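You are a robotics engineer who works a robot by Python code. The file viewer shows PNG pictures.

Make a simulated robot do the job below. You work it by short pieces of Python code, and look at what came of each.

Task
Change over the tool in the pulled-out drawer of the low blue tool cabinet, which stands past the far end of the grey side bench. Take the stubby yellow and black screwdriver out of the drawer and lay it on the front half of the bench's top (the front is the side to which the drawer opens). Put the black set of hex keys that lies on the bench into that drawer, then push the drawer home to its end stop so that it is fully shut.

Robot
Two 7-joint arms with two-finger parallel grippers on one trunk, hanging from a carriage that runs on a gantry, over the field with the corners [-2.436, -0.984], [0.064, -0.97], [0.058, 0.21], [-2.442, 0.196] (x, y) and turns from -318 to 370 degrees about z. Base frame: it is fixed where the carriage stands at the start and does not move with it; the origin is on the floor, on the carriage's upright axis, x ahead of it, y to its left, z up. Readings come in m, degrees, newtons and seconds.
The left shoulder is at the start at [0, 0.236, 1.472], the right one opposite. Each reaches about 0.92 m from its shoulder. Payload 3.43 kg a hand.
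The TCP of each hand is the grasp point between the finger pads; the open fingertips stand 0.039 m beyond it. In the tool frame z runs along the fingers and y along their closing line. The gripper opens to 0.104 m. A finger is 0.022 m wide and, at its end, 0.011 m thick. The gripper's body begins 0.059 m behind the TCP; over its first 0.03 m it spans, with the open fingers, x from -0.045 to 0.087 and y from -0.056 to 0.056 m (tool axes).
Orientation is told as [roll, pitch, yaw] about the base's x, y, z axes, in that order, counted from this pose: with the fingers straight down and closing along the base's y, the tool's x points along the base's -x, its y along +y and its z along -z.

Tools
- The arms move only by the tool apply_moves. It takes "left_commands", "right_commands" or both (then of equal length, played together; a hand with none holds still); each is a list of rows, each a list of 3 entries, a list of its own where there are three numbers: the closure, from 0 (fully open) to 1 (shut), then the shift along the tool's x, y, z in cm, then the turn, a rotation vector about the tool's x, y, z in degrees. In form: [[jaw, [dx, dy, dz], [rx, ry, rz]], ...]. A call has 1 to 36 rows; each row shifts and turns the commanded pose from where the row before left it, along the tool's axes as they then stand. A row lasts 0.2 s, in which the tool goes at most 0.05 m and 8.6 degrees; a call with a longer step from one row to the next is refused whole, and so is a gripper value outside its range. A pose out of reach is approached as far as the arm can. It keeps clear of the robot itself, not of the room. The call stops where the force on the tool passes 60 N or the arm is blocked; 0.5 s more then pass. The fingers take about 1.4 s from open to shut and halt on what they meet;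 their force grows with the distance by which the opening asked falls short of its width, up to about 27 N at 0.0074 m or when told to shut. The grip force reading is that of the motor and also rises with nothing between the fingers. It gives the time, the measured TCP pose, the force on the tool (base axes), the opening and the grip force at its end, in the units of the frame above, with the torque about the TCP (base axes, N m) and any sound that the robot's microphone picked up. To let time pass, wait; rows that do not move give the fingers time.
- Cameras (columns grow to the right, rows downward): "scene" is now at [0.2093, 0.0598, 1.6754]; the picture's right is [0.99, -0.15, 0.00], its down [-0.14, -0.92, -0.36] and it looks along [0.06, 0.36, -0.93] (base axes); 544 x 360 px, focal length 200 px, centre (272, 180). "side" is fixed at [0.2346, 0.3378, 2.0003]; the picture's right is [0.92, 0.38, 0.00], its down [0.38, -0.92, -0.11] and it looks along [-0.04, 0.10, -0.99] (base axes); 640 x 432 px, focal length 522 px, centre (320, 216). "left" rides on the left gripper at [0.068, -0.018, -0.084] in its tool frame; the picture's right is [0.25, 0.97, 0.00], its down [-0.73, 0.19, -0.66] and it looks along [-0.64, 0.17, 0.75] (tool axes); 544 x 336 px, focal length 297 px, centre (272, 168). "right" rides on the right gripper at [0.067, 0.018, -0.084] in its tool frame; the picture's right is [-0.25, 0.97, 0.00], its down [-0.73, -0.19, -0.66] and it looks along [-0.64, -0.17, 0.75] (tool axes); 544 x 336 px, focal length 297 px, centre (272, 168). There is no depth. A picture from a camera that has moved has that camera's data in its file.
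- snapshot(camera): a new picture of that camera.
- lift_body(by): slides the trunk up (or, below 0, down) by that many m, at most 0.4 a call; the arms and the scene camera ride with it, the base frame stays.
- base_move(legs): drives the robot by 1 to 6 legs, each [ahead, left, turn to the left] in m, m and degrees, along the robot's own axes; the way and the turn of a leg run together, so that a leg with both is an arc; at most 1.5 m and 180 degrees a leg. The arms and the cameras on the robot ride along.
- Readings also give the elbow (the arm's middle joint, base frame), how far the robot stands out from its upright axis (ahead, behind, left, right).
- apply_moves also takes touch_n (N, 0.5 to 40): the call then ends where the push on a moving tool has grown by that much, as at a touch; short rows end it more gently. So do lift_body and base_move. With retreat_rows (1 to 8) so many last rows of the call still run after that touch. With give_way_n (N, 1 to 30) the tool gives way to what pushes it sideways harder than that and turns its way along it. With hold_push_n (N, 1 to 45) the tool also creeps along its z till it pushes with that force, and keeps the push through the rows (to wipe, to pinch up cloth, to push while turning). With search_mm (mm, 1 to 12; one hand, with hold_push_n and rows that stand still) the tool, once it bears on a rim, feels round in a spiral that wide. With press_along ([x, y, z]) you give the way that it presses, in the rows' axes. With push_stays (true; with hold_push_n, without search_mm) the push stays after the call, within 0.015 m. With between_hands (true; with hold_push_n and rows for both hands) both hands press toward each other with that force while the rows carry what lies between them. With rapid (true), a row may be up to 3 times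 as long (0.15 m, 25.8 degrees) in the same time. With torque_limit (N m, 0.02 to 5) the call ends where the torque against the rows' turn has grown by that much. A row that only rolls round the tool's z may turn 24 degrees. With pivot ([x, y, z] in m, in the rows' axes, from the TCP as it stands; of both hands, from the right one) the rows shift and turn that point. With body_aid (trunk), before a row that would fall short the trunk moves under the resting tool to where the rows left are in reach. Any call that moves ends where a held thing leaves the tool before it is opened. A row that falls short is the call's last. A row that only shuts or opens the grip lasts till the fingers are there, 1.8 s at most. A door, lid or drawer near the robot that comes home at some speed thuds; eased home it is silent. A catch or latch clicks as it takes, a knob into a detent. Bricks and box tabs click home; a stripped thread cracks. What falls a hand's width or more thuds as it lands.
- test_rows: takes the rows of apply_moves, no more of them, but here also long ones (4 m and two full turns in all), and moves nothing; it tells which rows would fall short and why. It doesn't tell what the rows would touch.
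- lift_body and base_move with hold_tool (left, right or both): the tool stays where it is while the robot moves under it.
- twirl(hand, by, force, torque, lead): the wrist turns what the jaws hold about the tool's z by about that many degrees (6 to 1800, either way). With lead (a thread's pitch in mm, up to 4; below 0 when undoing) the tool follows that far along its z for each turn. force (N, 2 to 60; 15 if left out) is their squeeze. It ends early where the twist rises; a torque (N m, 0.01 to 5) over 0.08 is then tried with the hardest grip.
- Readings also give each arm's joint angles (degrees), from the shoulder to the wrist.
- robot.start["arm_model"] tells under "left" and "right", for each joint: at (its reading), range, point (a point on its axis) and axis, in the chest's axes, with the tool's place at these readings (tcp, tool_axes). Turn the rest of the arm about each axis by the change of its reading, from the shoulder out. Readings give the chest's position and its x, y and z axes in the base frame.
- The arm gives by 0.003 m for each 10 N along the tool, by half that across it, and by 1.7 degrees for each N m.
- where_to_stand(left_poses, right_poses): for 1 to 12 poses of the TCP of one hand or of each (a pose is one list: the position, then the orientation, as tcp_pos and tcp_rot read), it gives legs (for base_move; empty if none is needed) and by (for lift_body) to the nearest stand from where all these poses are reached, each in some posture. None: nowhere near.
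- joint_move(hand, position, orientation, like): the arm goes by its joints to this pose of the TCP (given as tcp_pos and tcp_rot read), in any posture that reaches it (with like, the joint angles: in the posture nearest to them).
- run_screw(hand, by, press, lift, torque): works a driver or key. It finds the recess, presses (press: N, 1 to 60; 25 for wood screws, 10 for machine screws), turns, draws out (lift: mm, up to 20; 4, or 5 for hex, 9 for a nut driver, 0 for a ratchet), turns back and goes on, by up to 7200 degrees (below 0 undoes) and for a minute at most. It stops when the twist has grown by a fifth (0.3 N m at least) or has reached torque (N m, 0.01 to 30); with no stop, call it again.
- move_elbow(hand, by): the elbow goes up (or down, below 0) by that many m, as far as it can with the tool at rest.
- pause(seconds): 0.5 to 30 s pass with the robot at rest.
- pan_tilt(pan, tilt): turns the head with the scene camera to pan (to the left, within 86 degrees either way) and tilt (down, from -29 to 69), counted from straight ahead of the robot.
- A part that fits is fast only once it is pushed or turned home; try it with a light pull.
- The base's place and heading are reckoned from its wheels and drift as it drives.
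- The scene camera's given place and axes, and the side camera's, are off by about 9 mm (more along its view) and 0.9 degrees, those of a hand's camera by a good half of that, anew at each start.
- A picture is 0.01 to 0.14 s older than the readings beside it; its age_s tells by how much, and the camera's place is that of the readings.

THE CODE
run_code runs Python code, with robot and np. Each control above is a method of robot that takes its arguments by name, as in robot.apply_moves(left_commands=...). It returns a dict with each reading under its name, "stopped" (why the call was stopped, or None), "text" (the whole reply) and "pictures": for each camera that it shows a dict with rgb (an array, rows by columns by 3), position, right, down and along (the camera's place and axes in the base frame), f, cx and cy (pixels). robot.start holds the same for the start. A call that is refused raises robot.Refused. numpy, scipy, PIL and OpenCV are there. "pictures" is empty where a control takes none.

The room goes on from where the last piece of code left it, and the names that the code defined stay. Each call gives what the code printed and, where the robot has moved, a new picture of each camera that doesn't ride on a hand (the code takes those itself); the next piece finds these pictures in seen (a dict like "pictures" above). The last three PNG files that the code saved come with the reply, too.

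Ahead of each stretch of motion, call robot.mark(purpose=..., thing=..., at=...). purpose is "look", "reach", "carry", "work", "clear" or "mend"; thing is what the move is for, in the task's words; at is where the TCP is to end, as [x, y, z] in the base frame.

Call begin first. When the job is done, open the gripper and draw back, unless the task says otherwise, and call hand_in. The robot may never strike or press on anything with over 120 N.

Request:
begin()

```text
The code runs in /workdir/runs/start0.
time: 0.0
left_tcp_pos: [0.3882, 0.4456, 1.0623]
left_tcp_rot: [0.1, -0.1, 0.0]
left_force: [0.5, -0.1, 0.4]
left_torque: [0.04, 0.01, 0.0]
left_finger_gap: 0.1037
left_grasp_force: 0.1
left_joint angles: [28.3, -6.2, 27.5, 90.1, 122.2, 145.1, 93.8]
left_elbow: [0.0661, 0.2688, 1.1723]
right_tcp_pos: [0.5149, -0.3665, 1.0939]
right_tcp_rot: [0.0, -0.1, 0.0]
right_force: [0.0, -1.3, -0.4]
right_torque: [-0.01, 0.02, 0.0]
right_finger_gap: 0.1039
right_grasp_force: 0.0
right_joint angles: [14.3, 17.6, 15.1, 79.2, 121.1, 146.4, 106.8]
right_elbow: [0.1646, -0.2812, 1.2007]
trunk travel left (down, up): [-0.485, 0.155]
robot x, y, heading: [-0.0001, 0.0011, -0.1]
stands out: [0.573, 0.1, 0.511, 0.433]
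chest position: [0.0003, -0.0007, 1.4714]
chest axes: [[1.0, 0.0, 0.0], [0.0, 1.0, 0.0], [0.0, 0.0, 1.0]]
head pan, tilt: [81.2, 68.8]
at 0 s; pictures: scene, side
```

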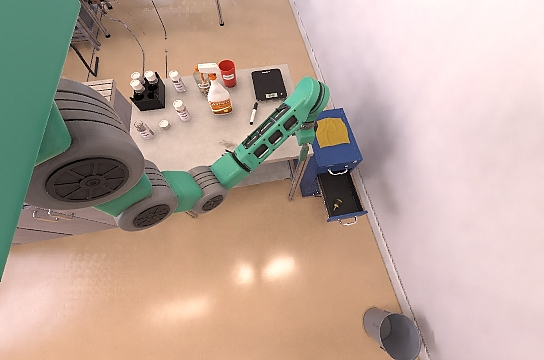

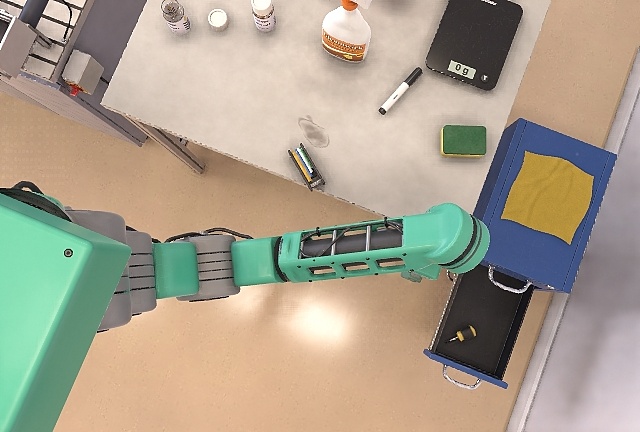

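```python
from PIL import Image
import cv2, os
print(robot.start.keys())
for k,v in robot.start['pictures'].items():
    print(k,{a:b for a,b in v.items() if a!='rgb'})
print(robot.start['arm_model'])
def save(p,name,box=None,s=1):
    im=Image.fromarray(p['rgb'] if isinstance(p,dict) else p)
    if box: im=im.crop(box)
    im=im.resize((int(im.width*s),int(im.height*s)),Image.LANCZOS)
    im.save(name)
P0=robot.start['pictures']
save(P0['side'],'a.png',(400,230,580,410),6)
save(P0['side'],'b.png',(250,110,370,230),8)
save(P0['scene'],'c.png',(180,40,420,260),5)
```

```text
dict_keys(['stopped', 'text', 'time', 'left_tcp_pos', 'left_tcp_rot', 'left_force', 'left_torque', 'left_finger_gap', 'left_grasp_force', 'left_joint angles', 'left_elbow', 'right_tcp_pos', 'right_tcp_rot', 'right_force', 'right_torque', 'right_finger_gap', 'right_grasp_force', 'right_joint angles', 'right_elbow', 'trunk travel left (down, up)', 'robot x, y, heading', 'stands out', 'chest position', 'chest axes', 'head pan, tilt', 'pictures', 'arm_model'])
scene {'position': array([0.2093, 0.0598, 1.6754]), 'right': array([ 0.9883, -0.1528,  0.    ]), 'down': array([-0.1424, -0.9211, -0.3624]), 'along': array([ 0.0554,  0.3581, -0.932 ]), 'f': 199.8, 'cx': 272.0, 'cy': 180.0, 'age_s': 0.034}
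right {'position': array([ 0.4476, -0.3495,  1.1776]), 'right': array([ 0.253 ,  0.9675, -0.001 ]), 'down': array([ 0.73  , -0.1901,  0.6564]), 'along': array([ 0.6349, -0.1668, -0.7543]), 'f': 296.8, 'cx': 272.0, 'cy': 168.0, 'age_s': 0.017}
left {'position': array([0.3213, 0.4275, 1.1458]), 'right': array([-2.523e-01,  9.677e-01,  4.000e-04]), 'down': array([0.7301, 0.1901, 0.6565]), 'along': array([ 0.6351,  0.1659, -0.7544]), 'f': 296.8, 'cx': 272.0, 'cy': 168.0, 'age_s': 0.021}
side {'position': array([0.2346, 0.3378, 2.0003]), 'right': array([0.9242, 0.382 , 0.    ]), 'down': array([ 0.3797, -0.9186, -0.1098]), 'along': array([-0.042 ,  0.1015, -0.9939]), 'f': 522.0, 'cx': 320.0, 'cy': 216.0, 'age_s': 0.039}
{'left': {'at': [28.35, -6.2, 27.51, 90.07, 122.18, 145.06, 93.83], 'range': [[-107.0, 107.0], [-66.0, 124.0], [-26.0, 95.0], [2.0, 147.0], [-164.0, 164.0], [-164.0, 164.0], [-172.0, 172.0]], 'point': [[0.0, 0.2359, 0.1028], [0.0, 0.2359, 0.0], [-0.0154, 0.2276, -0.1607], [0.0671, 0.2721, -0.2977], [0.1779, 0.3319, -0.2888], [0.3878, 0.4451, -0.1954], [0.3878, 0.4451, -0.2654]], 'axis': [[0.0, 0.0, 1.0], [0.4748, -0.8801, 0.0], [0.4748, -0.8801, 0.0], [0.4748, -0.8801, 0.0], [-0.8196, -0.4421, -0.3644], [-0.864, 0.0579, 0.5002], [0.0001, 0.0, 1.0]], 'slides': [False, False, False, False, False, False, False], 'tcp': [0.3878, 0.4451, -0.4099], 'tool_axes': [[-1.0, 0.0, 0.0001], [0.0, 1.0, 0.0], [-0.0001, 0.0, -1.0]]}, 'right': {'at': [14.33, 17.63, 15.12, 79.23, 121.13, 146.39, 106.8], 'range': [[-107.0, 107.0], [-66.0, 124.0], [-26.0, 95.0], [2.0, 147.0], [-164.0, 164.0], [-164.0, 164.0], [-172.0, 172.0]], 'point': [[0.0, -0.2359, 0.1028], [0.0, -0.2359, 0.0], [0.0474, -0.248, -0.1541], [0.1628, -0.2775, -0.2698], [0.2847, -0.3086, -0.2595], [0.5147, -0.3674, -0.1636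], [0.5147, -0.3674, -0.2336]], 'axis': [[0.0, 0.0, -1.0], [-0.2474, -0.9689, 0.0], [-0.2474, -0.9689, 0.0], [-0.2474, -0.9689, 0.0], [0.8985, -0.2294, 0.3743], [0.829, 0.2503, -0.5001], [0.0, 0.0001, -1.0]], 'slides': [False, False, False, False, False, False, False], 'tcp': [0.5147, -0.3673, -0.3781], 'tool_axes': [[-1.0, 0.0001, 0.0], [0.0001, 1.0, 0.0], [0.0, 0.0001, -1.0]]}}
at 0 s; pictures: a.png, b.png, c.png
```

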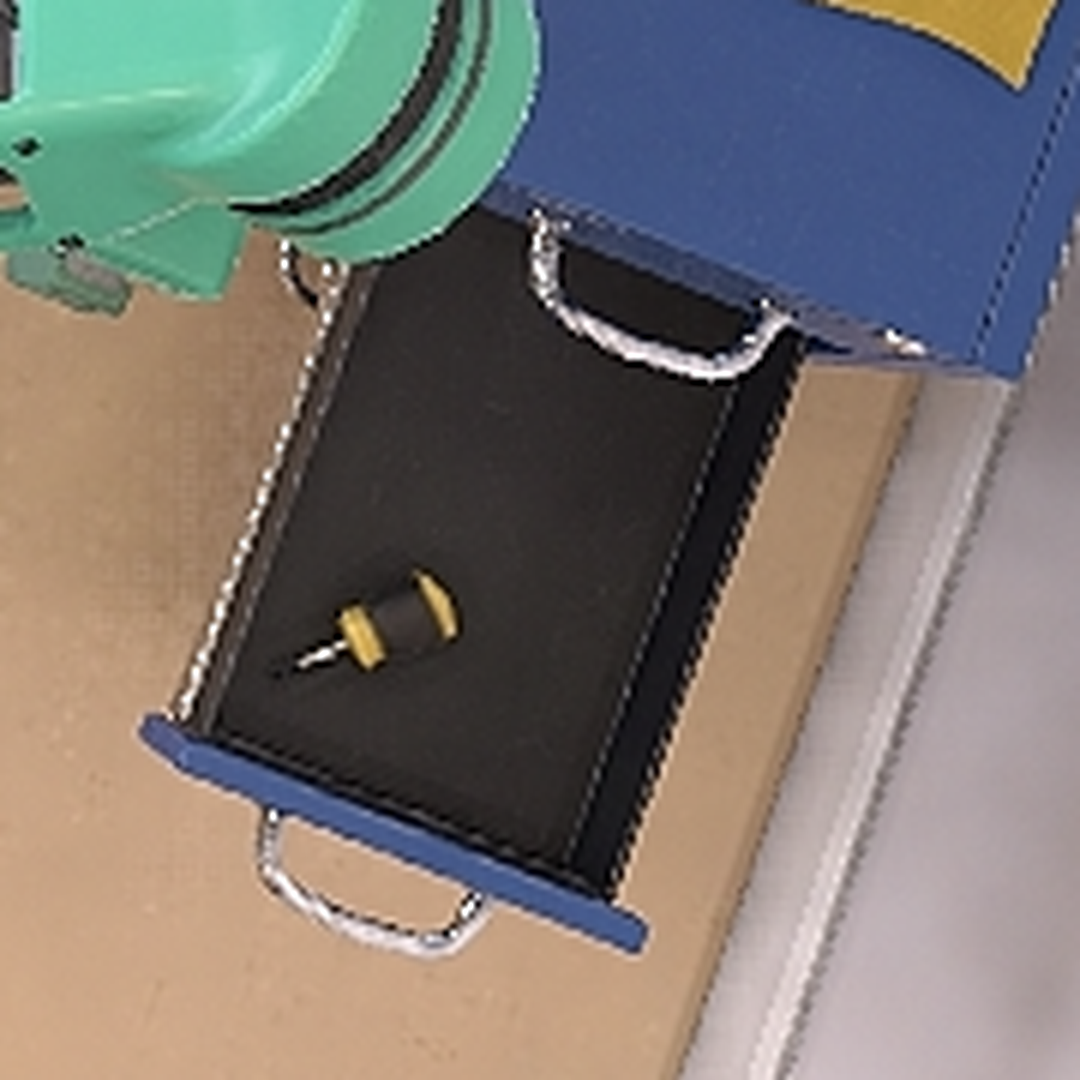

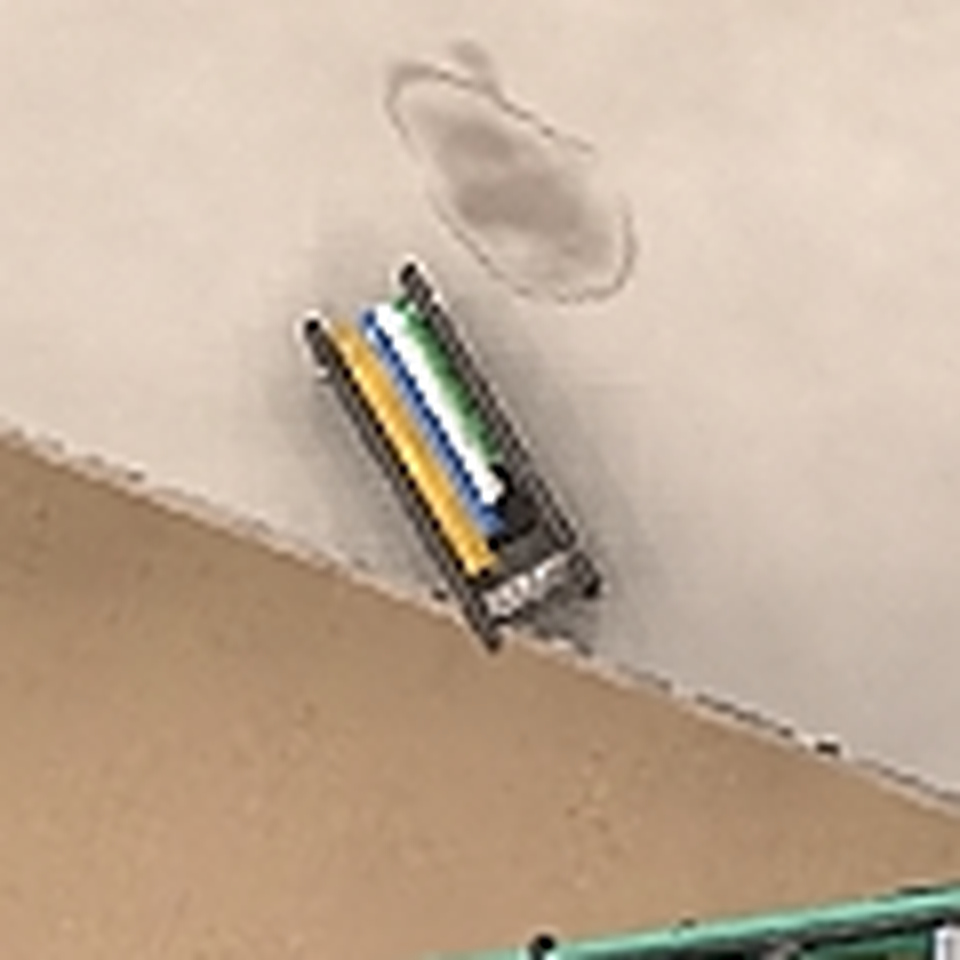

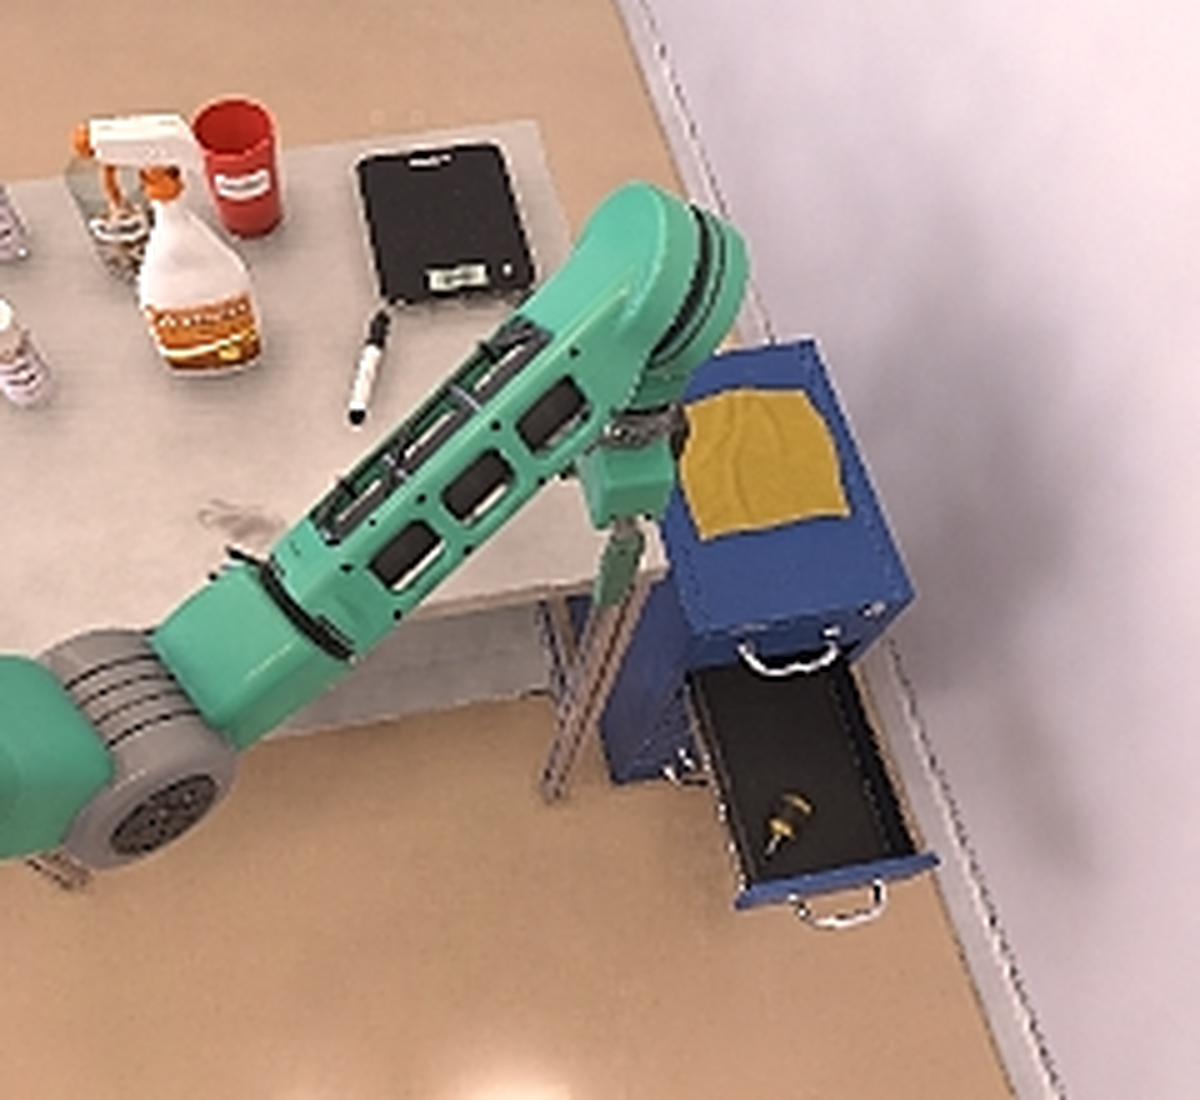

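```python
save(P0['left'],'a.png',None,2)
save(P0['right'],'b.png',None,2)
save(P0['side'],'c.png',None,2)
```

```text
at 0 s; pictures: a.png, b.png, c.png
```

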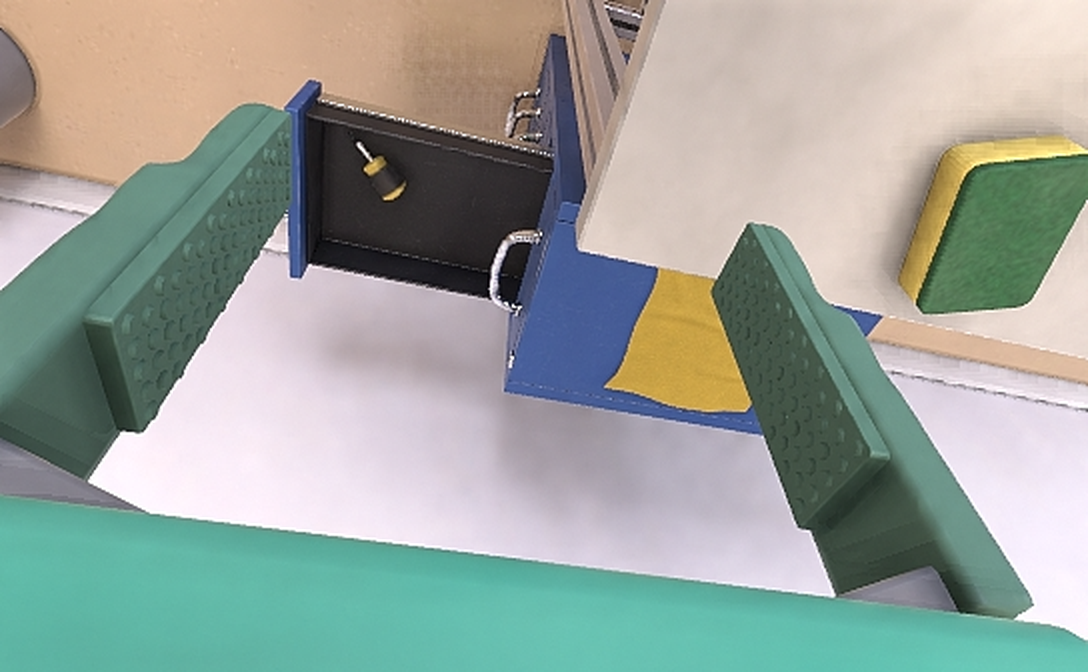

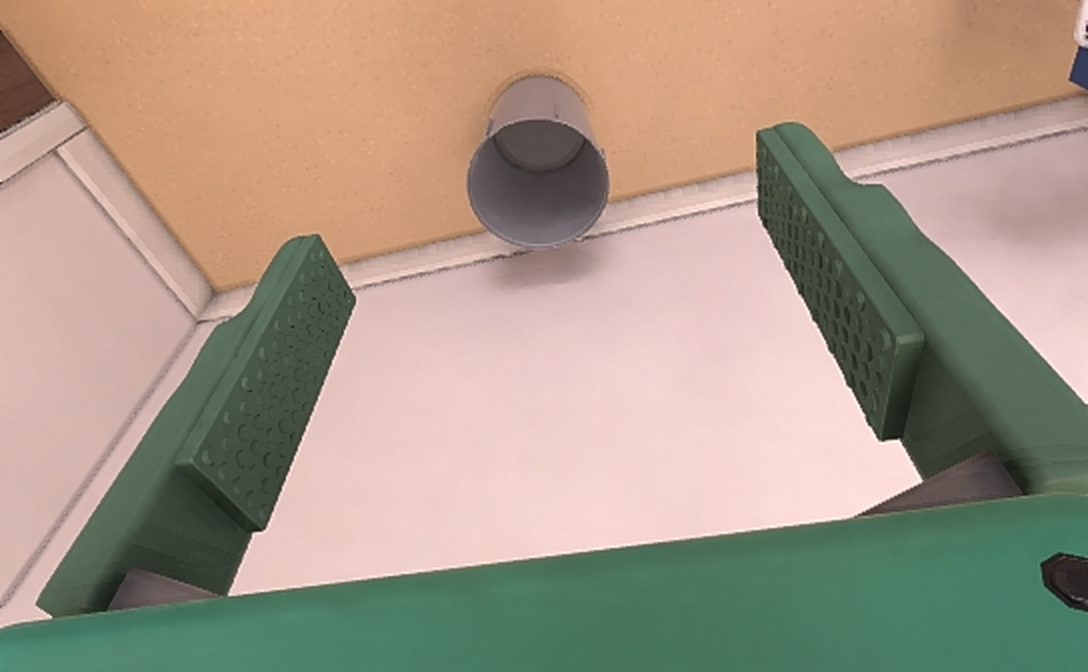

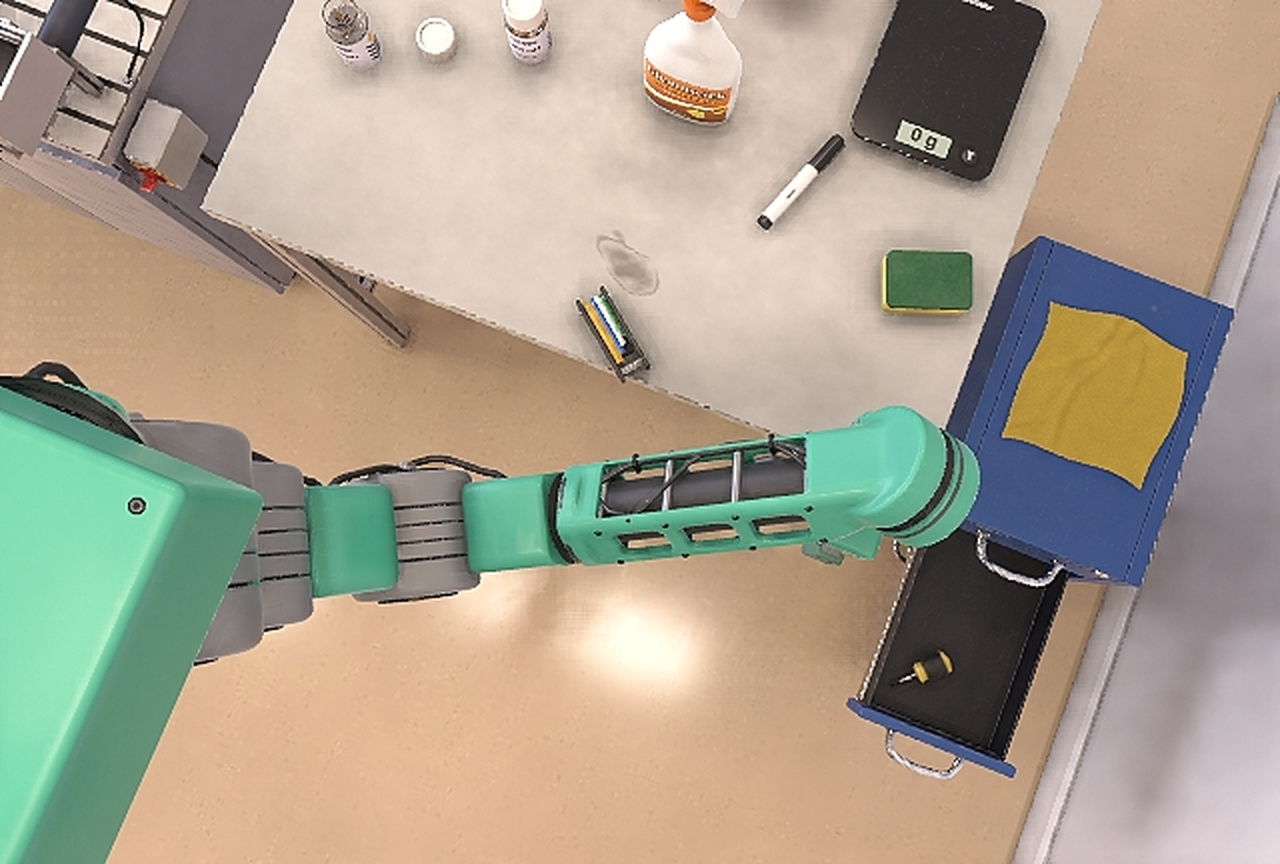

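```python
def ray(p,uv):
    d=p['along']+p['right']*(uv[0]-p['cx'])/p['f']+p['down']*(uv[1]-p['cy'])/p['f']
    return np.array(p['position']),d/np.linalg.norm(d)
def tri(*obs):
    A=np.zeros((3,3));b=np.zeros(3)
    for p,uv in obs:
        o,d=ray(p,uv);M=np.eye(3)-np.outer(d,d);A+=M;b+=M@o
    x=np.linalg.solve(A,b)
    res=[np.linalg.norm((np.eye(3)-np.outer(ray(p,uv)[1],ray(p,uv)[1]))@(x-ray(p,uv)[0])) for p,uv in obs]
    return x.round(4),np.round(res,4)
def onz(p,uv,z):
    o,d=ray(p,uv);return (o+d*(z-o[2])/d[2]).round(4)
def proj(p,X):
    v=np.array(X)-p['position'];z=v@p['along']
    return np.array([p['cx']+p['f']*(v@p['right'])/z,p['cy']+p['f']*(v@p['down'])/z])
S,C,L=P0['side'],P0['scene'],P0['left']
sd=lambda x,y:(400+x/6,230+y/6)
sc=lambda x,y:(180+x/5,40+y/5)
h=lambda x,y:(x/2,y/2)
print('driver',tri((S,sd(400,620)),(C,sc(790,815)),(L,h(385,178))))
print('front top left',tri((S,sd(148,718)),(C,sc(738,900)),(L,h(292,105))))
print('front top right',tri((S,sd(643,935)),(C,sc(937,860)),(L,h(295,276))))
print('cab top front right',tri((S,sd(1020,378)),(C,sc(915,597)),(L,h(505,391))))
print('cab top front left',tri((C,sc(690,638)),(L,h(562,204))))
print('cab top back right',tri((S,h(1232,310)),(C,sc(812,340))))
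print('bench corner',tri((C,sc(668,570)),(L,h(578,250))))
print('sponge',tri((S,h(970,308)),(L,h(922,312))))
print('marker tip',tri((S,h(763,224)),(C,sc(357,415))))
print('bench leg',tri((S,h(405,345)),(C,sc(85,885))))
save(L,'a.png',(130,10,330,210),5)
save(C,'b.png',(90,40,330,240),5)
```

```text
driver (array([0.6895, 0.3258, 0.448 ]), array([0.0169, 0.021 , 0.0131]))
front top left (array([0.5839, 0.2326, 0.5113]), array([0.022 , 0.0308, 0.0231]))
front top right (array([0.8213, 0.2346, 0.5144]), array([0.0183, 0.0219, 0.0111]))
cab top front right (array([0.8437, 0.5234, 0.627 ]), array([0.0193, 0.0233, 0.0132]))
cab top front left (array([0.5498, 0.4962, 0.6669]), array([0.0201, 0.0201]))
cab top back right (array([0.8894, 0.99  , 0.5021]), array([0.0132, 0.0132]))
bench corner (array([0.4755, 0.4795, 0.8691]), array([0.015, 0.015]))
sponge (array([0.4813, 0.7217, 0.8529]), array([0.0078, 0.0078]))
marker tip (array([0.2132, 0.7547, 0.7708]), array([0.0103, 0.0103]))
bench leg (array([-0.4369,  0.5437, -0.2743]), array([0.0213, 0.0213]))
at 0 s; pictures: a.png, b.png
```

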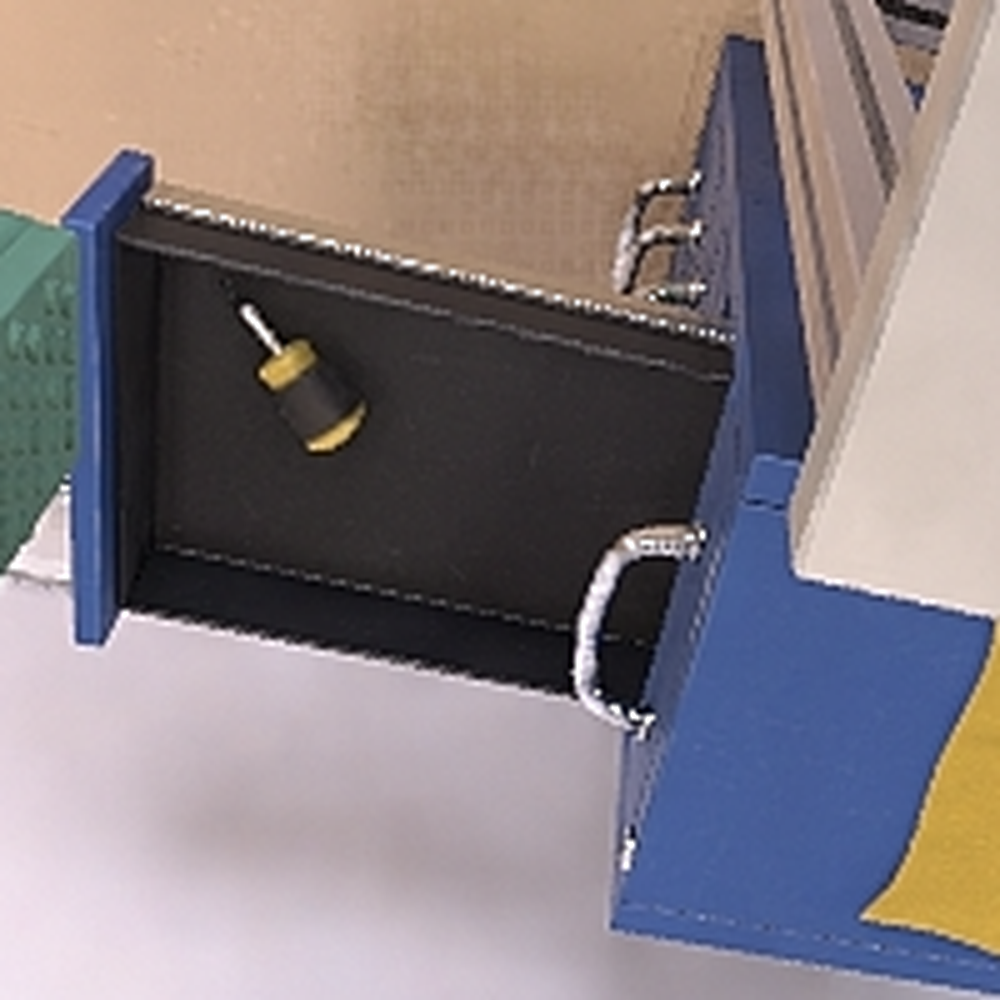

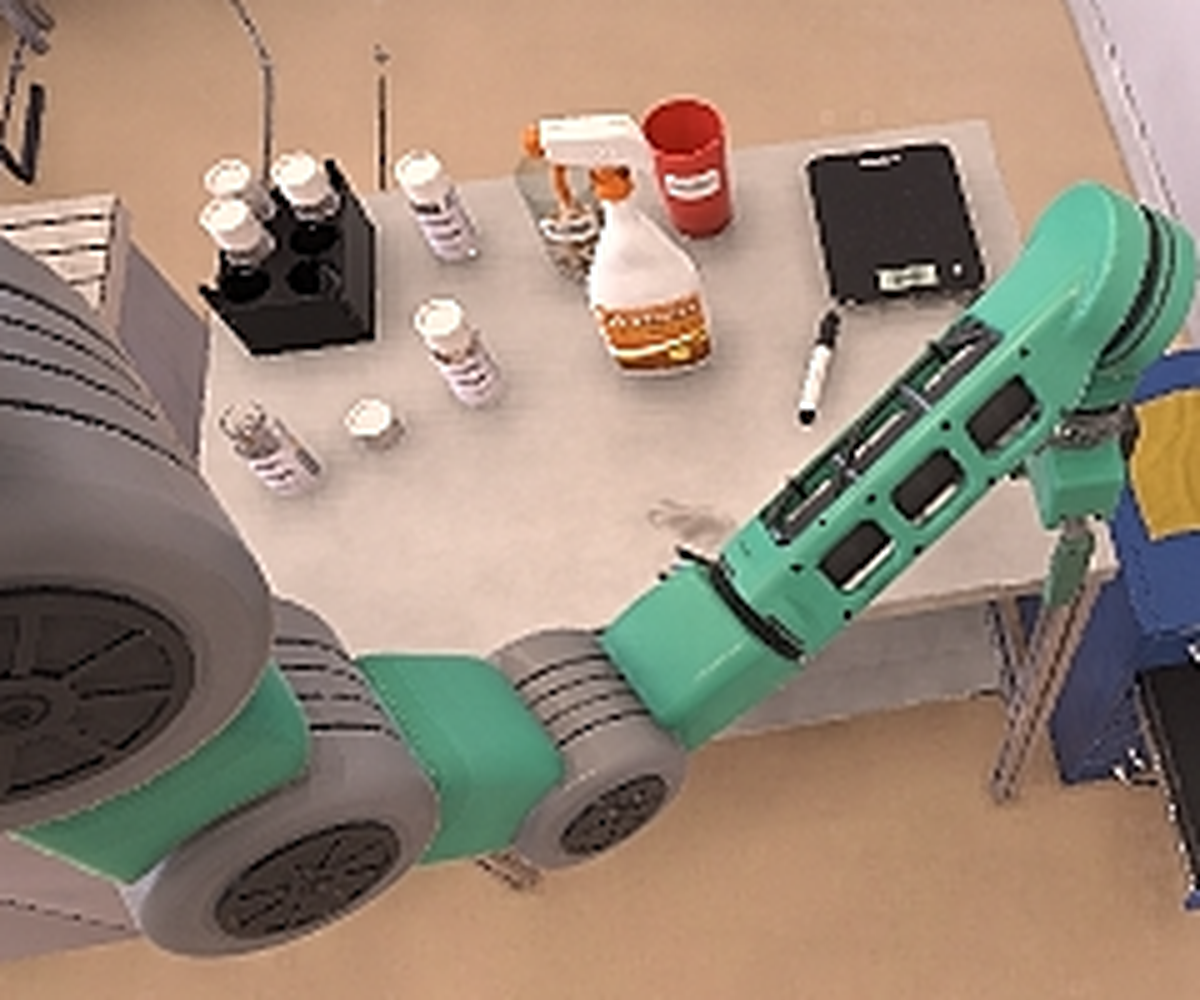

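```python
save(C,'a.png',(280,95,380,235),8)
save(S,'b.png',(400,100,630,410),4)
save(L,'c.png',(240,0,544,230),4)
```

```text
at 0 s; pictures: a.png, b.png, c.png
```

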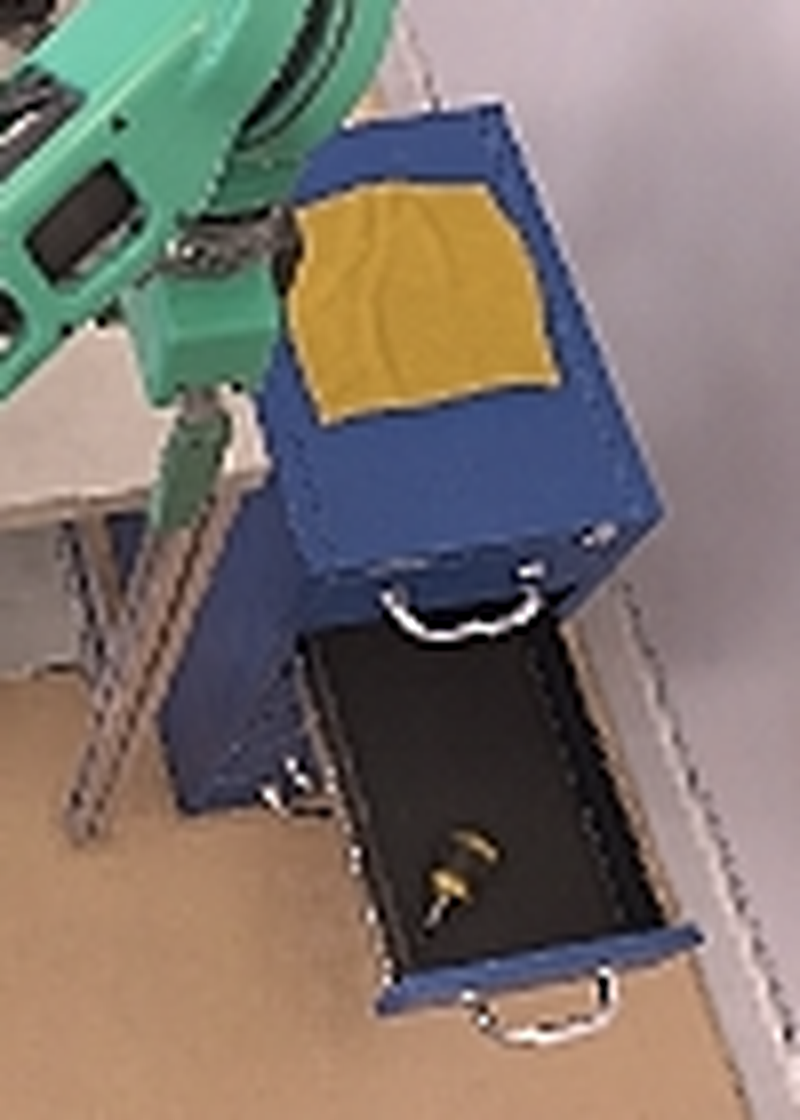

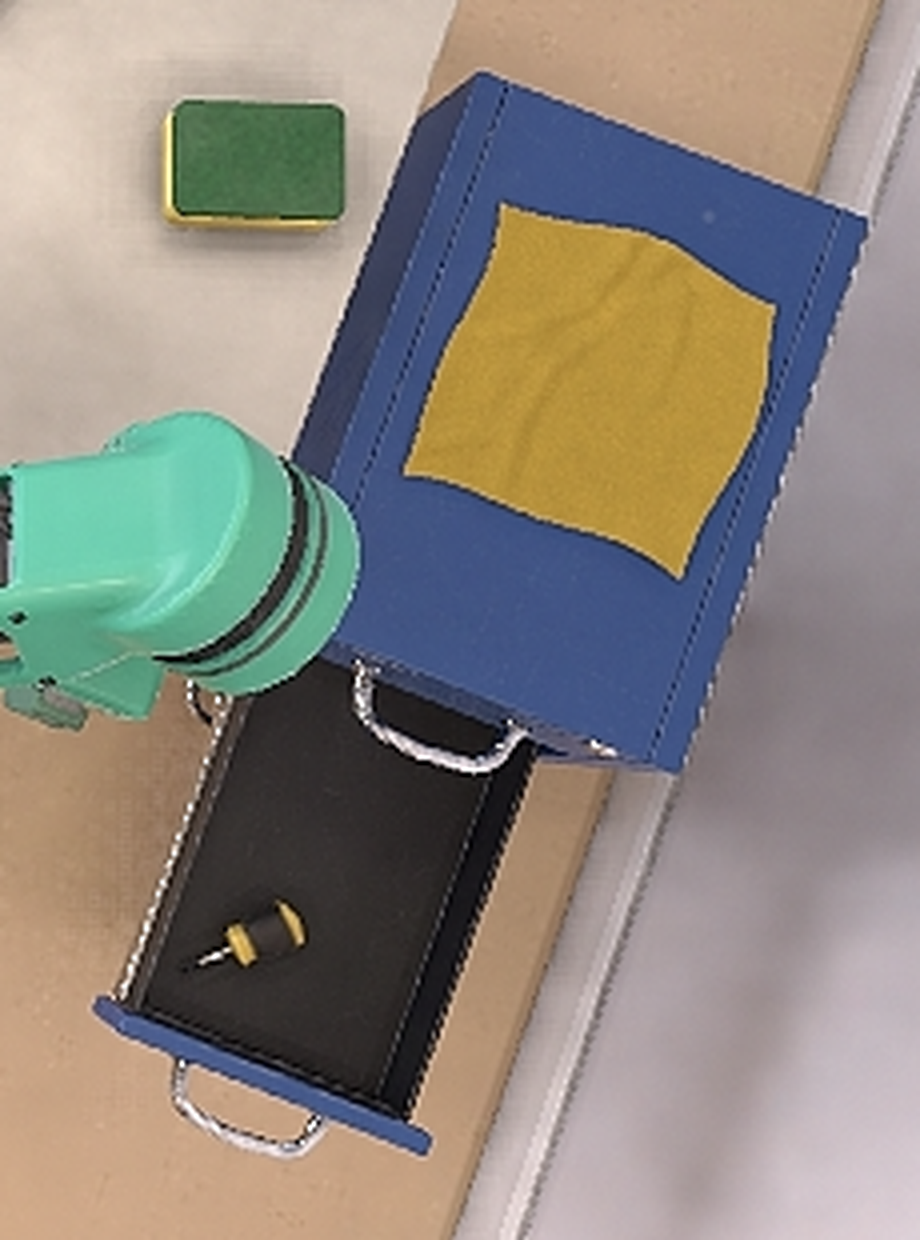

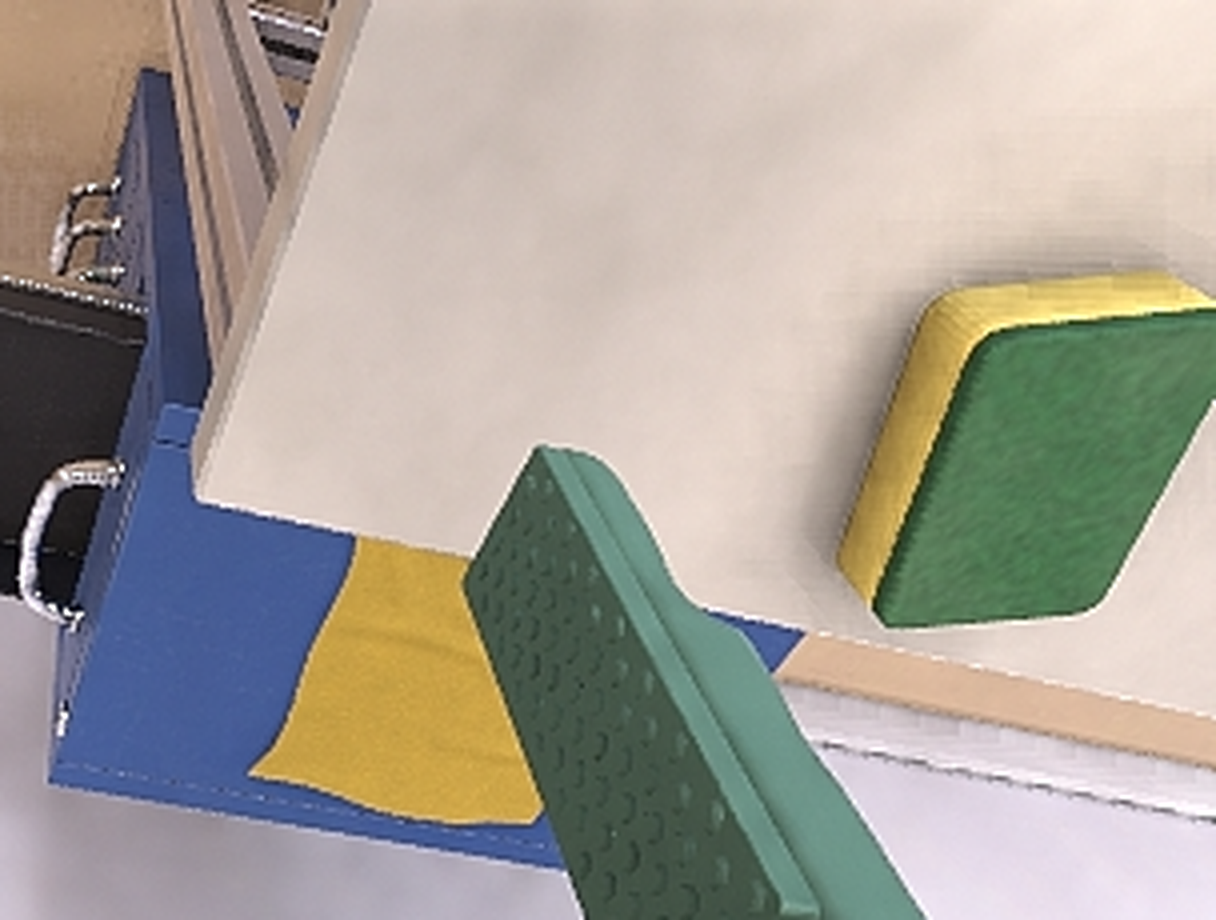

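```python
from scipy.optimize import least_squares
from scipy.spatial.transform import Rotation as Rot
c8=lambda x,y:(280+x/8,95+y/8)
s4=lambda x,y:(400+x/4,100+y/4)
l4=lambda x,y:(240+x/4,y/4)
l5=lambda x,y:(130+x/5,10+y/5)
c5=lambda x,y:(90+x/5,40+y/5)
pics={'S':('side',S),'C':('scene',C),'L':('left',L)}
obs={
'drv':{'S':sd(400,618),'C':c8(465,866),'L':l5(315,397)},
'drv_neck':{'S':sd(345,645),'C':c8(446,897),'L':l5(279,352)},
'pan_tr':{'S':sd(643,940),'C':c8(702,935),'L':l5(88,642)},
'pan_tl':{'S':sd(182,760),'C':c8(398,982),'L':l5(76,221)},
'pan_bl':{'S':sd(143,724),'C':c8(378,1008),'L':l5(136,153)},
'cab_fr':{'S':s4(680,772),'C':c8(664,511),'L':l4(49,783)},
'cab_fl':{'C':c8(310,578),'L':l4(163,405)},
'cab_br':{'S':s4(869,217),'C':c8(502,101)},
'cab_bl':{'S':s4(481,71)},
'cab_foot':{'C':c8(182,813),'L':l4(141,69)},
'cl_fr':{'S':s4(682,579),'C':c8(560,385),'L':l4(248,775)},
'cl_fl':{'S':s4(404,474),'C':c8(322,423)},
'cl_br':{'S':s4(775,306),'C':c8(487,186)},
'lock':{'S':s4(602,746),'C':c8(598,535),'L':l4(63,720)},
'bench_fr':{'C':c8(268,462),'L':l4(199,499)},
'bench_fl':{'S':h(203,207)},
'sp1':{'S':s4(342,215),'L':l4(882,622)},
'sp2':{'S':s4(176,213),'L':l4(985,337)},
'sp3':{'S':s4(342,108),'L':l4(1098,608)},
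'marker':{'S':h(764,224),'C':sc(357,415)},
'marker2':{'S':h(839,139),'C':sc(381,315)},
'disp':{'S':h(924,139),'C':sc(457,276)},
'cap':{'S':h(435,36),'C':c5(370,418)},
'hexfar':{'S':(250+408/8,110+270/8),'C':sc(232,551)},
'd_in_fr':{'S':sd(568,858),'L':l5(152,548)},
'legfoot':{'S':h(405,345),'C':c5(530,885)},
}
def adj(p,e):
    R0=np.array([p['right'],p['down'],p['along']]).T
    R=R0@Rot.from_rotvec(e[3:]).as_matrix()
    q=dict(p);q['position']=p['position']+R0@e[:3];q['right'],q['down'],q['along']=R.T
    return q
cams=['side','scene','left']
sig={'side':[.007,.007,.012]+[np.radians(.7)]*3,'scene':[.007,.007,.012]+[np.radians(.7)]*3,'left':[.004,.004,.006]+[np.radians(.4)]*3}
def BA(obs,pics,cons,init={}):
    names=list(obs)
    x0=[np.zeros(6) for c in cams]
    for n in names:
        o=[(pics[k][1],uv) for k,uv in obs[n].items()]
        x0.append(np.array(init[n]) if n in init else (tri(*o)[0] if len(o)>1 else onz(*o[0],0.7)))
    def un(x):
        return {c:x[6*i:6*i+6] for i,c in enumerate(cams)},{n:x[6*len(cams)+3*i:6*len(cams)+3*i+3] for i,n in enumerate(names)}
    def f(x,verbose=False):
        E,X=un(x);r=[]
        for c in cams:r+=list(E[c]/sig[c])
        Q={k:adj(p,E[c]) for k,(c,p) in pics.items()}
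        for n in names:
            rr={k:(proj(Q[k],X[n])-uv) for k,uv in obs[n].items()}
            if verbose:print(n,X[n].round(4),{k:v.round(1).tolist() for k,v in rr.items()})
            for v in rr.values():r+=list(v/0.5)
        r+=cons(X)
        return np.array(r)
    s=least_squares(f,np.concatenate(x0),loss='soft_l1',f_scale=2,x_scale=0.01)
    f(s.x,True);E,X=un(s.x)
    for c in cams:print(c,(E[c][:3]*1000).round(1),np.degrees(E[c][3:]).round(2))
    return E,X
def cons(X):
    z=lambda n:X[n][2]
    r=[z('cab_fl')-z('cab_fr'),z('cab_br')-z('cab_fr'),z('cab_bl')-z('cab_fr'),z('pan_tl')-z('pan_tr'),
       z('cl_fr')-z('cab_fr')-.002,z('cl_fl')-z('cab_fr')-.002,z('cl_br')-z('cab_fr')-.002,z('bench_fl')-z('bench_fr'),
       z('sp1')-z('sp2'),z('sp1')-z('sp3'),z('marker')-z('marker2'),(z('marker')-z('bench_fr')-.009)/2,z('cab_foot')/3,z('legfoot')/4,
       *(X['cab_foot']-X['cab_fl'])[:2],*(X['pan_bl']-X['pan_tl'])[:2],(z('sp1')-z('bench_fr')-.03)/4]
    return [v/.002 for v in r]
E,X=BA(obs,pics,cons)
```

```text
drv [0.7071 0.3231 0.4307] {'S': [0.2, 0.0], 'C': [-0.4, 0.0], 'L': [-0.1, -0.0]}
drv_neck [0.6888 0.3018 0.4258] {'S': [0.5, -0.3], 'C': [-0.0, -0.0], 'L': [-0.3, -0.3]}
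pan_tr [0.8443 0.2285 0.4957] {'S': [-0.0, -0.0], 'C': [-0.3, -0.1], 'L': [-0.1, 0.1]}
pan_tl [0.6149 0.2254 0.4961] {'S': [0.0, -0.8], 'C': [1.4, 0.8], 'L': [-0.1, -0.1]}
pan_bl [0.6146 0.2258 0.4072] {'S': [0.3, 0.0], 'C': [-0.2, 0.2], 'L': [-0.0, -0.1]}
cab_fr [0.8644 0.5236 0.6162] {'S': [-0.1, 0.1], 'C': [-0.0, 0.3], 'L': [0.2, 0.2]}
cab_fl [0.5881 0.5192 0.616 ] {'C': [0.1, -0.7], 'L': [-0.2, -0.1]}
cab_br [0.8578 0.9209 0.6163] {'S': [0.1, 0.1], 'C': [-0.4, 0.1]}
cab_bl [0.5815 0.9162 0.6162] {'S': [0.0, -0.0]}
cab_foot [0.5883 0.5185 0.001 ] {'C': [-0.1, 0.5], 'L': [0.3, 0.1]}
cl_fr [0.8223 0.643  0.6185] {'S': [-0.0, 0.0], 'C': [0.3, 0.0], 'L': [0.1, -0.1]}
cl_fl [0.6283 0.6389 0.6184] {'S': [0.0, -0.1], 'C': [0.1, 0.2]}
cl_br [0.8188 0.8387 0.6181] {'S': [0.1, 0.1], 'C': [-0.4, -0.2]}
lock [0.8154 0.5209 0.6075] {'S': [-0.0, 0.3], 'C': [0.0, -0.5], 'L': [0.1, -0.1]}
bench_fr [0.5039 0.5005 0.837 ] {'C': [0.2, -0.1], 'L': [-0.0, -0.1]}
bench_fl [-0.3704  0.4908  0.837 ] {'S': [-0.0, -0.0]}
sp1 [0.4761 0.7056 0.8662] {'S': [-0.1, 0.0], 'L': [0.0, 0.1]}
sp2 [0.3913 0.6717 0.865 ] {'S': [-0.1, 0.3], 'L': [0.1, 0.1]}
sp3 [0.4543 0.7624 0.8678] {'S': [-0.1, -0.4], 'L': [-0.2, -0.1]}
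marker [0.2301 0.7133 0.846 ] {'S': [-0.0, -0.0], 'C': [0.0, 0.0]}
marker2 [0.2725 0.8382 0.8459] {'S': [-0.0, 0.0], 'C': [0.1, -0.1]}
disp [0.3613 0.8722 0.8523] {'S': [-0.1, -0.1], 'C': [0.3, -0.0]}
cap [-0.2003  0.7728  0.853 ] {'S': [0.0, 0.0], 'C': [-0.0, 0.0]}
hexfar [0.0892 0.576  0.8454] {'S': [0.2, 0.1], 'C': [-0.5, 0.1]}
d_in_fr [0.8222 0.2449 0.4309] {'S': [-0.5, 0.4], 'L': [0.4, 0.4]}
legfoot [-0.3307  0.5011 -0.002 ] {'S': [-0.4, 0.1], 'C': [0.6, -0.6]}
side [0.1 2.7 1.3] [-0.61 -0.07  0.08]
scene [ 1.6 -3.3 -4.3] [0.63 1.16 0.56]
left [ 0.3 -1.1 -0.5] [ 0.25  0.41 -0.01]
at 0 s; pictures: none, as the robot has not moved
```

```python
Sa,Ca,La=adj(S,E['side']),adj(C,E['scene']),adj(L,E['left'])
print('wall foot',onz(Sa,s4(445,1235),0),onz(Sa,s4(880,5),0))
print('bench back',onz(Ca,c5(988,121),.837),onz(Ca,c5(380,196),.837))
for q in [(312,325),(408,268),(493,645),(594,590)]:print('hex',onz(Sa,(250+q[0]/8,110+q[1]/8),.852))
print('stain',onz(Sa,h(628,262),.837))
print('handle',tri((Sa,sd(350,935)),(Ca,c8(545,1035))))
print('upper handle',tri((Sa,sd(650,358)),(Ca,c8(462,632)),(La,l5(590,622))))
print('drv tip',onz(Sa,sd(272,677),.422),'butt',onz(Sa,sd(445,598),.433))
AM=robot.start['arm_model']
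def fk(q,hand='left'):
    m=AM[hand];T=np.eye(4);pts=[]
    for i in range(7):
        p=np.array(m['point'][i]);a=np.array(m['axis'][i]);a=a/np.linalg.norm(a)
        pts.append(T[:3,:3]@p+T[:3,3])
        R=Rot.from_rotvec(a*np.radians(q[i]-m['at'][i])).as_matrix()
        M=np.eye(4);M[:3,:3]=R;M[:3,3]=p-R@p;T=T@M
    return T[:3,:3]@np.array(m['tcp'])+T[:3,3],T[:3,:3]@np.array(m['tool_axes']).T,np.array(pts)
R00=np.diag([-1.,1,-1])
def RR(rpy):return Rot.from_euler('xyz',rpy,degrees=True).as_matrix()@R00
def rpy(R):return Rot.from_matrix(R@R00.T).as_euler('xyz',degrees=True)
def ik(p,R,stand,q0=None,hand='left'):
    Rz=Rot.from_euler('z',stand[3],degrees=True).as_matrix();o=np.array(stand[:3])
    pl=Rz.T@(np.array(p)-o);Rl=Rz.T@R
    q0=np.array(AM[hand]['at'] if q0 is None else q0,float);rg=np.array(AM[hand]['range'])
    def f(q):
        a,b,_=fk(q,hand)
        return np.r_[(a-pl)*1000,np.degrees(Rot.from_matrix(b@Rl.T).as_rotvec())*3,(q-q0)*0.003]
    s=least_squares(f,np.clip(q0,rg[:,0]+1,rg[:,1]-1),bounds=(rg[:,0],rg[:,1]))
    return s.x.round(1),round(np.linalg.norm(s.fun[:6]),1),(fk(s.x,hand)[2]@Rz.T+o).round(3)
for st in [(0.05,0.03,1.07,-30),(0.05,0.08,1.07,-40),(0.05,0.10,1.07,-45)]:
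  for yaw in (47,-133):
    q,e,pts=ik((.707,.323,.46),RR([0,0,yaw]),st);print(st,yaw,q,e,pts[3])
for st in [(0.05,0.03,1.47,0),(0.05,0.0,1.47,10)]:
  for yaw in (-38,142):
    q,e,pts=ik((.125,.54,.88),RR([0,0,yaw]),st);print(st,yaw,q,e,pts[3])
print(robot.where_to_stand(left_poses=[[.707,.323,.46,0,0,47]]))
print(robot.where_to_stand(left_poses=[[.707,.323,.46,0,0,-133],[.707,.323,.6,0,0,-133]]))
```

```text
wall foot [1.0869 0.1242 0.    ] [1.0751 1.3867 0.    ]
bench back [0.498  1.1083 0.837 ] [-0.2057  1.0948  0.837 ]
hex [0.0706 0.55   0.852 ]
hex [0.0892 0.5752 0.852 ]
hex [0.1519 0.4858 0.852 ]
hex [0.1719 0.5107 0.852 ]
stain [0.1035 0.6163 0.837 ]
handle (array([0.7236, 0.177 , 0.4619]), array([0.0046, 0.0046]))
upper handle (array([0.7271, 0.4792, 0.5466]), array([0.0089, 0.0104, 0.0016]))
drv tip [0.6609 0.2721 0.422 ] butt [0.7229 0.3405 0.433 ]
(0.05, 0.03, 1.07, -30) 47 [ 43.2  35.4 -13.1  54.8 157.9  95.8 172. ] 43.9 [0.353 0.278 0.803]
(0.05, 0.03, 1.07, -30) -133 [ 39.3  28.3   3.   43.7 153.7  89.2  11.4] 0.0 [0.358 0.266 0.809]
(0.05, 0.08, 1.07, -40) 47 [ 50.9  27.8 -13.1  66.  154.2 102.4 172. ] 43.8 [0.351 0.29  0.78 ]
(0.05, 0.08, 1.07, -40) -133 [ 47.   16.4   8.1  54.5 151.6  94.5  11.5] 0.0 [0.347 0.279 0.783]
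(0.05, 0.1, 1.07, -45) 47 [ 55.4  24.7 -13.1  70.3 152.9 104.5 172. ] 42.9 [0.352 0.292 0.772]
(0.05, 0.1, 1.07, -45) -133 [ 51.5  12.1   9.7  58.4 150.9  96.1  11.4] 0.0 [0.345 0.281 0.776]
(0.05, 0.03, 1.47, 0) -38 [ 74.7 -30.9  16.2  99.6 148.1 102.4  35.4] 0.0 [0.027 0.181 1.165]
(0.05, 0.03, 1.47, 0) 142 [ 86.   -6.4 -13.1 109.5 138.1 134.2 172. ] 78.4 [0.047 0.229 1.144]
(0.05, 0.0, 1.47, 10) -38 [ 59.4 -23.1  16.5  92.8 147.2 104.3  39.9] 0.0 [-0.007  0.191  1.156]
(0.05, 0.0, 1.47, 10) 142 [ 66.9   3.7 -13.1 100.9 126.7 146.1 172. ] 89.3 [0.014 0.253 1.143]
{'stopped': None, 'text': 'legs: [[0.058, 0.1482, 0.0], [0.0, 0.0, -60.0]]\nby: -0.4', 'legs': [[0.058, 0.1482, 0.0], [0.0, 0.0, -60.0]], 'by': -0.4, 'pictures': {}}
{'stopped': None, 'text': 'legs: [[0.058, 0.1482, 0.0], [0.0, 0.0, -60.0]]\nby: -0.4', 'legs': [[0.058, 0.1482, 0.0], [0.0, 0.0, -60.0]], 'by': -0.4, 'pictures': {}}
at 0 s; pictures: scene, side
```

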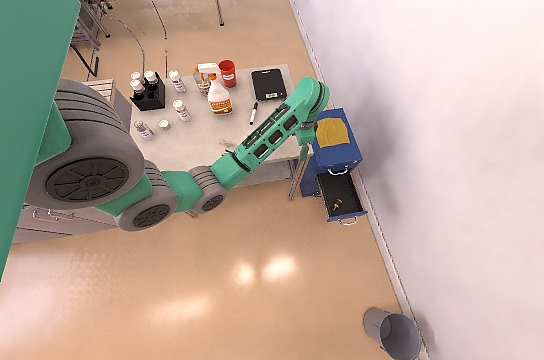

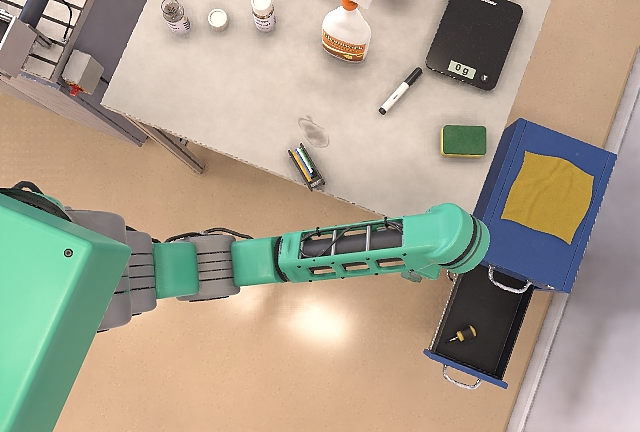

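```python
def show(r):
    print(r['stopped'])
    for k in ['time','left_tcp_pos','left_tcp_rot','left_force','left_torque','left_finger_gap','left_grasp_force','left_joint angles','left_elbow','right_tcp_pos','robot x, y, heading','chest position']:
        print(' ',k,r.get(k))
    for l in r['text'].split('\n'):
        if 'sound' in l.lower() or 'heard' in l.lower(): print(l)
robot.mark(purpose='reach',thing='stubby yellow and black screwdriver',at=[0.707,0.323,0.46])
r=robot.base_move(legs=[[0.026,0.075,-40]])
print(r['text'])
print(r['pictures'].keys())
L1=robot.snapshot(camera='left')['pictures']['left']
save(L1,'a.png',None,2)
```

```text
time: 2.4
left_tcp_pos: [0.6326, 0.1465, 1.062]
left_tcp_rot: [0.0, 0.0, -40.3]
left_force: [0.9, -0.5, 0.1]
left_torque: [-0.01, -0.02, -0.02]
left_finger_gap: 0.1037
left_grasp_force: 0.0
left_joint angles: [28.3, -6.2, 27.5, 90.0, 122.1, 145.1, 93.8]
left_elbow: [0.2752, 0.2245, 1.174]
right_tcp_pos: [0.2032, -0.5525, 1.0939]
right_tcp_rot: [-0.1, 0.0, -40.4]
right_force: [0.0, 0.2, -0.3]
right_torque: [0.01, -0.02, 0.01]
right_finger_gap: 0.1039
right_grasp_force: 0.0
right_joint angles: [14.3, 17.6, 15.1, 79.3, 121.2, 146.4, 106.8]
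right_elbow: [-0.0083, -0.2572, 1.1994]
trunk travel left (down, up): [-0.485, 0.155]
robot x, y, heading: [0.047, 0.0619, -40.5]
stands out: [0.573, 0.099, 0.511, 0.433]
chest position: [0.0482, 0.0604, 1.4729]
chest axes: [[0.7615, -0.6482, 0.0], [0.6482, 0.7615, 0.0001], [-0.0001, -0.0001, 1.0]]
head pan, tilt: [81.2, 68.8]
dict_keys([])
at 2 s; pictures: scene, side, a.png
```

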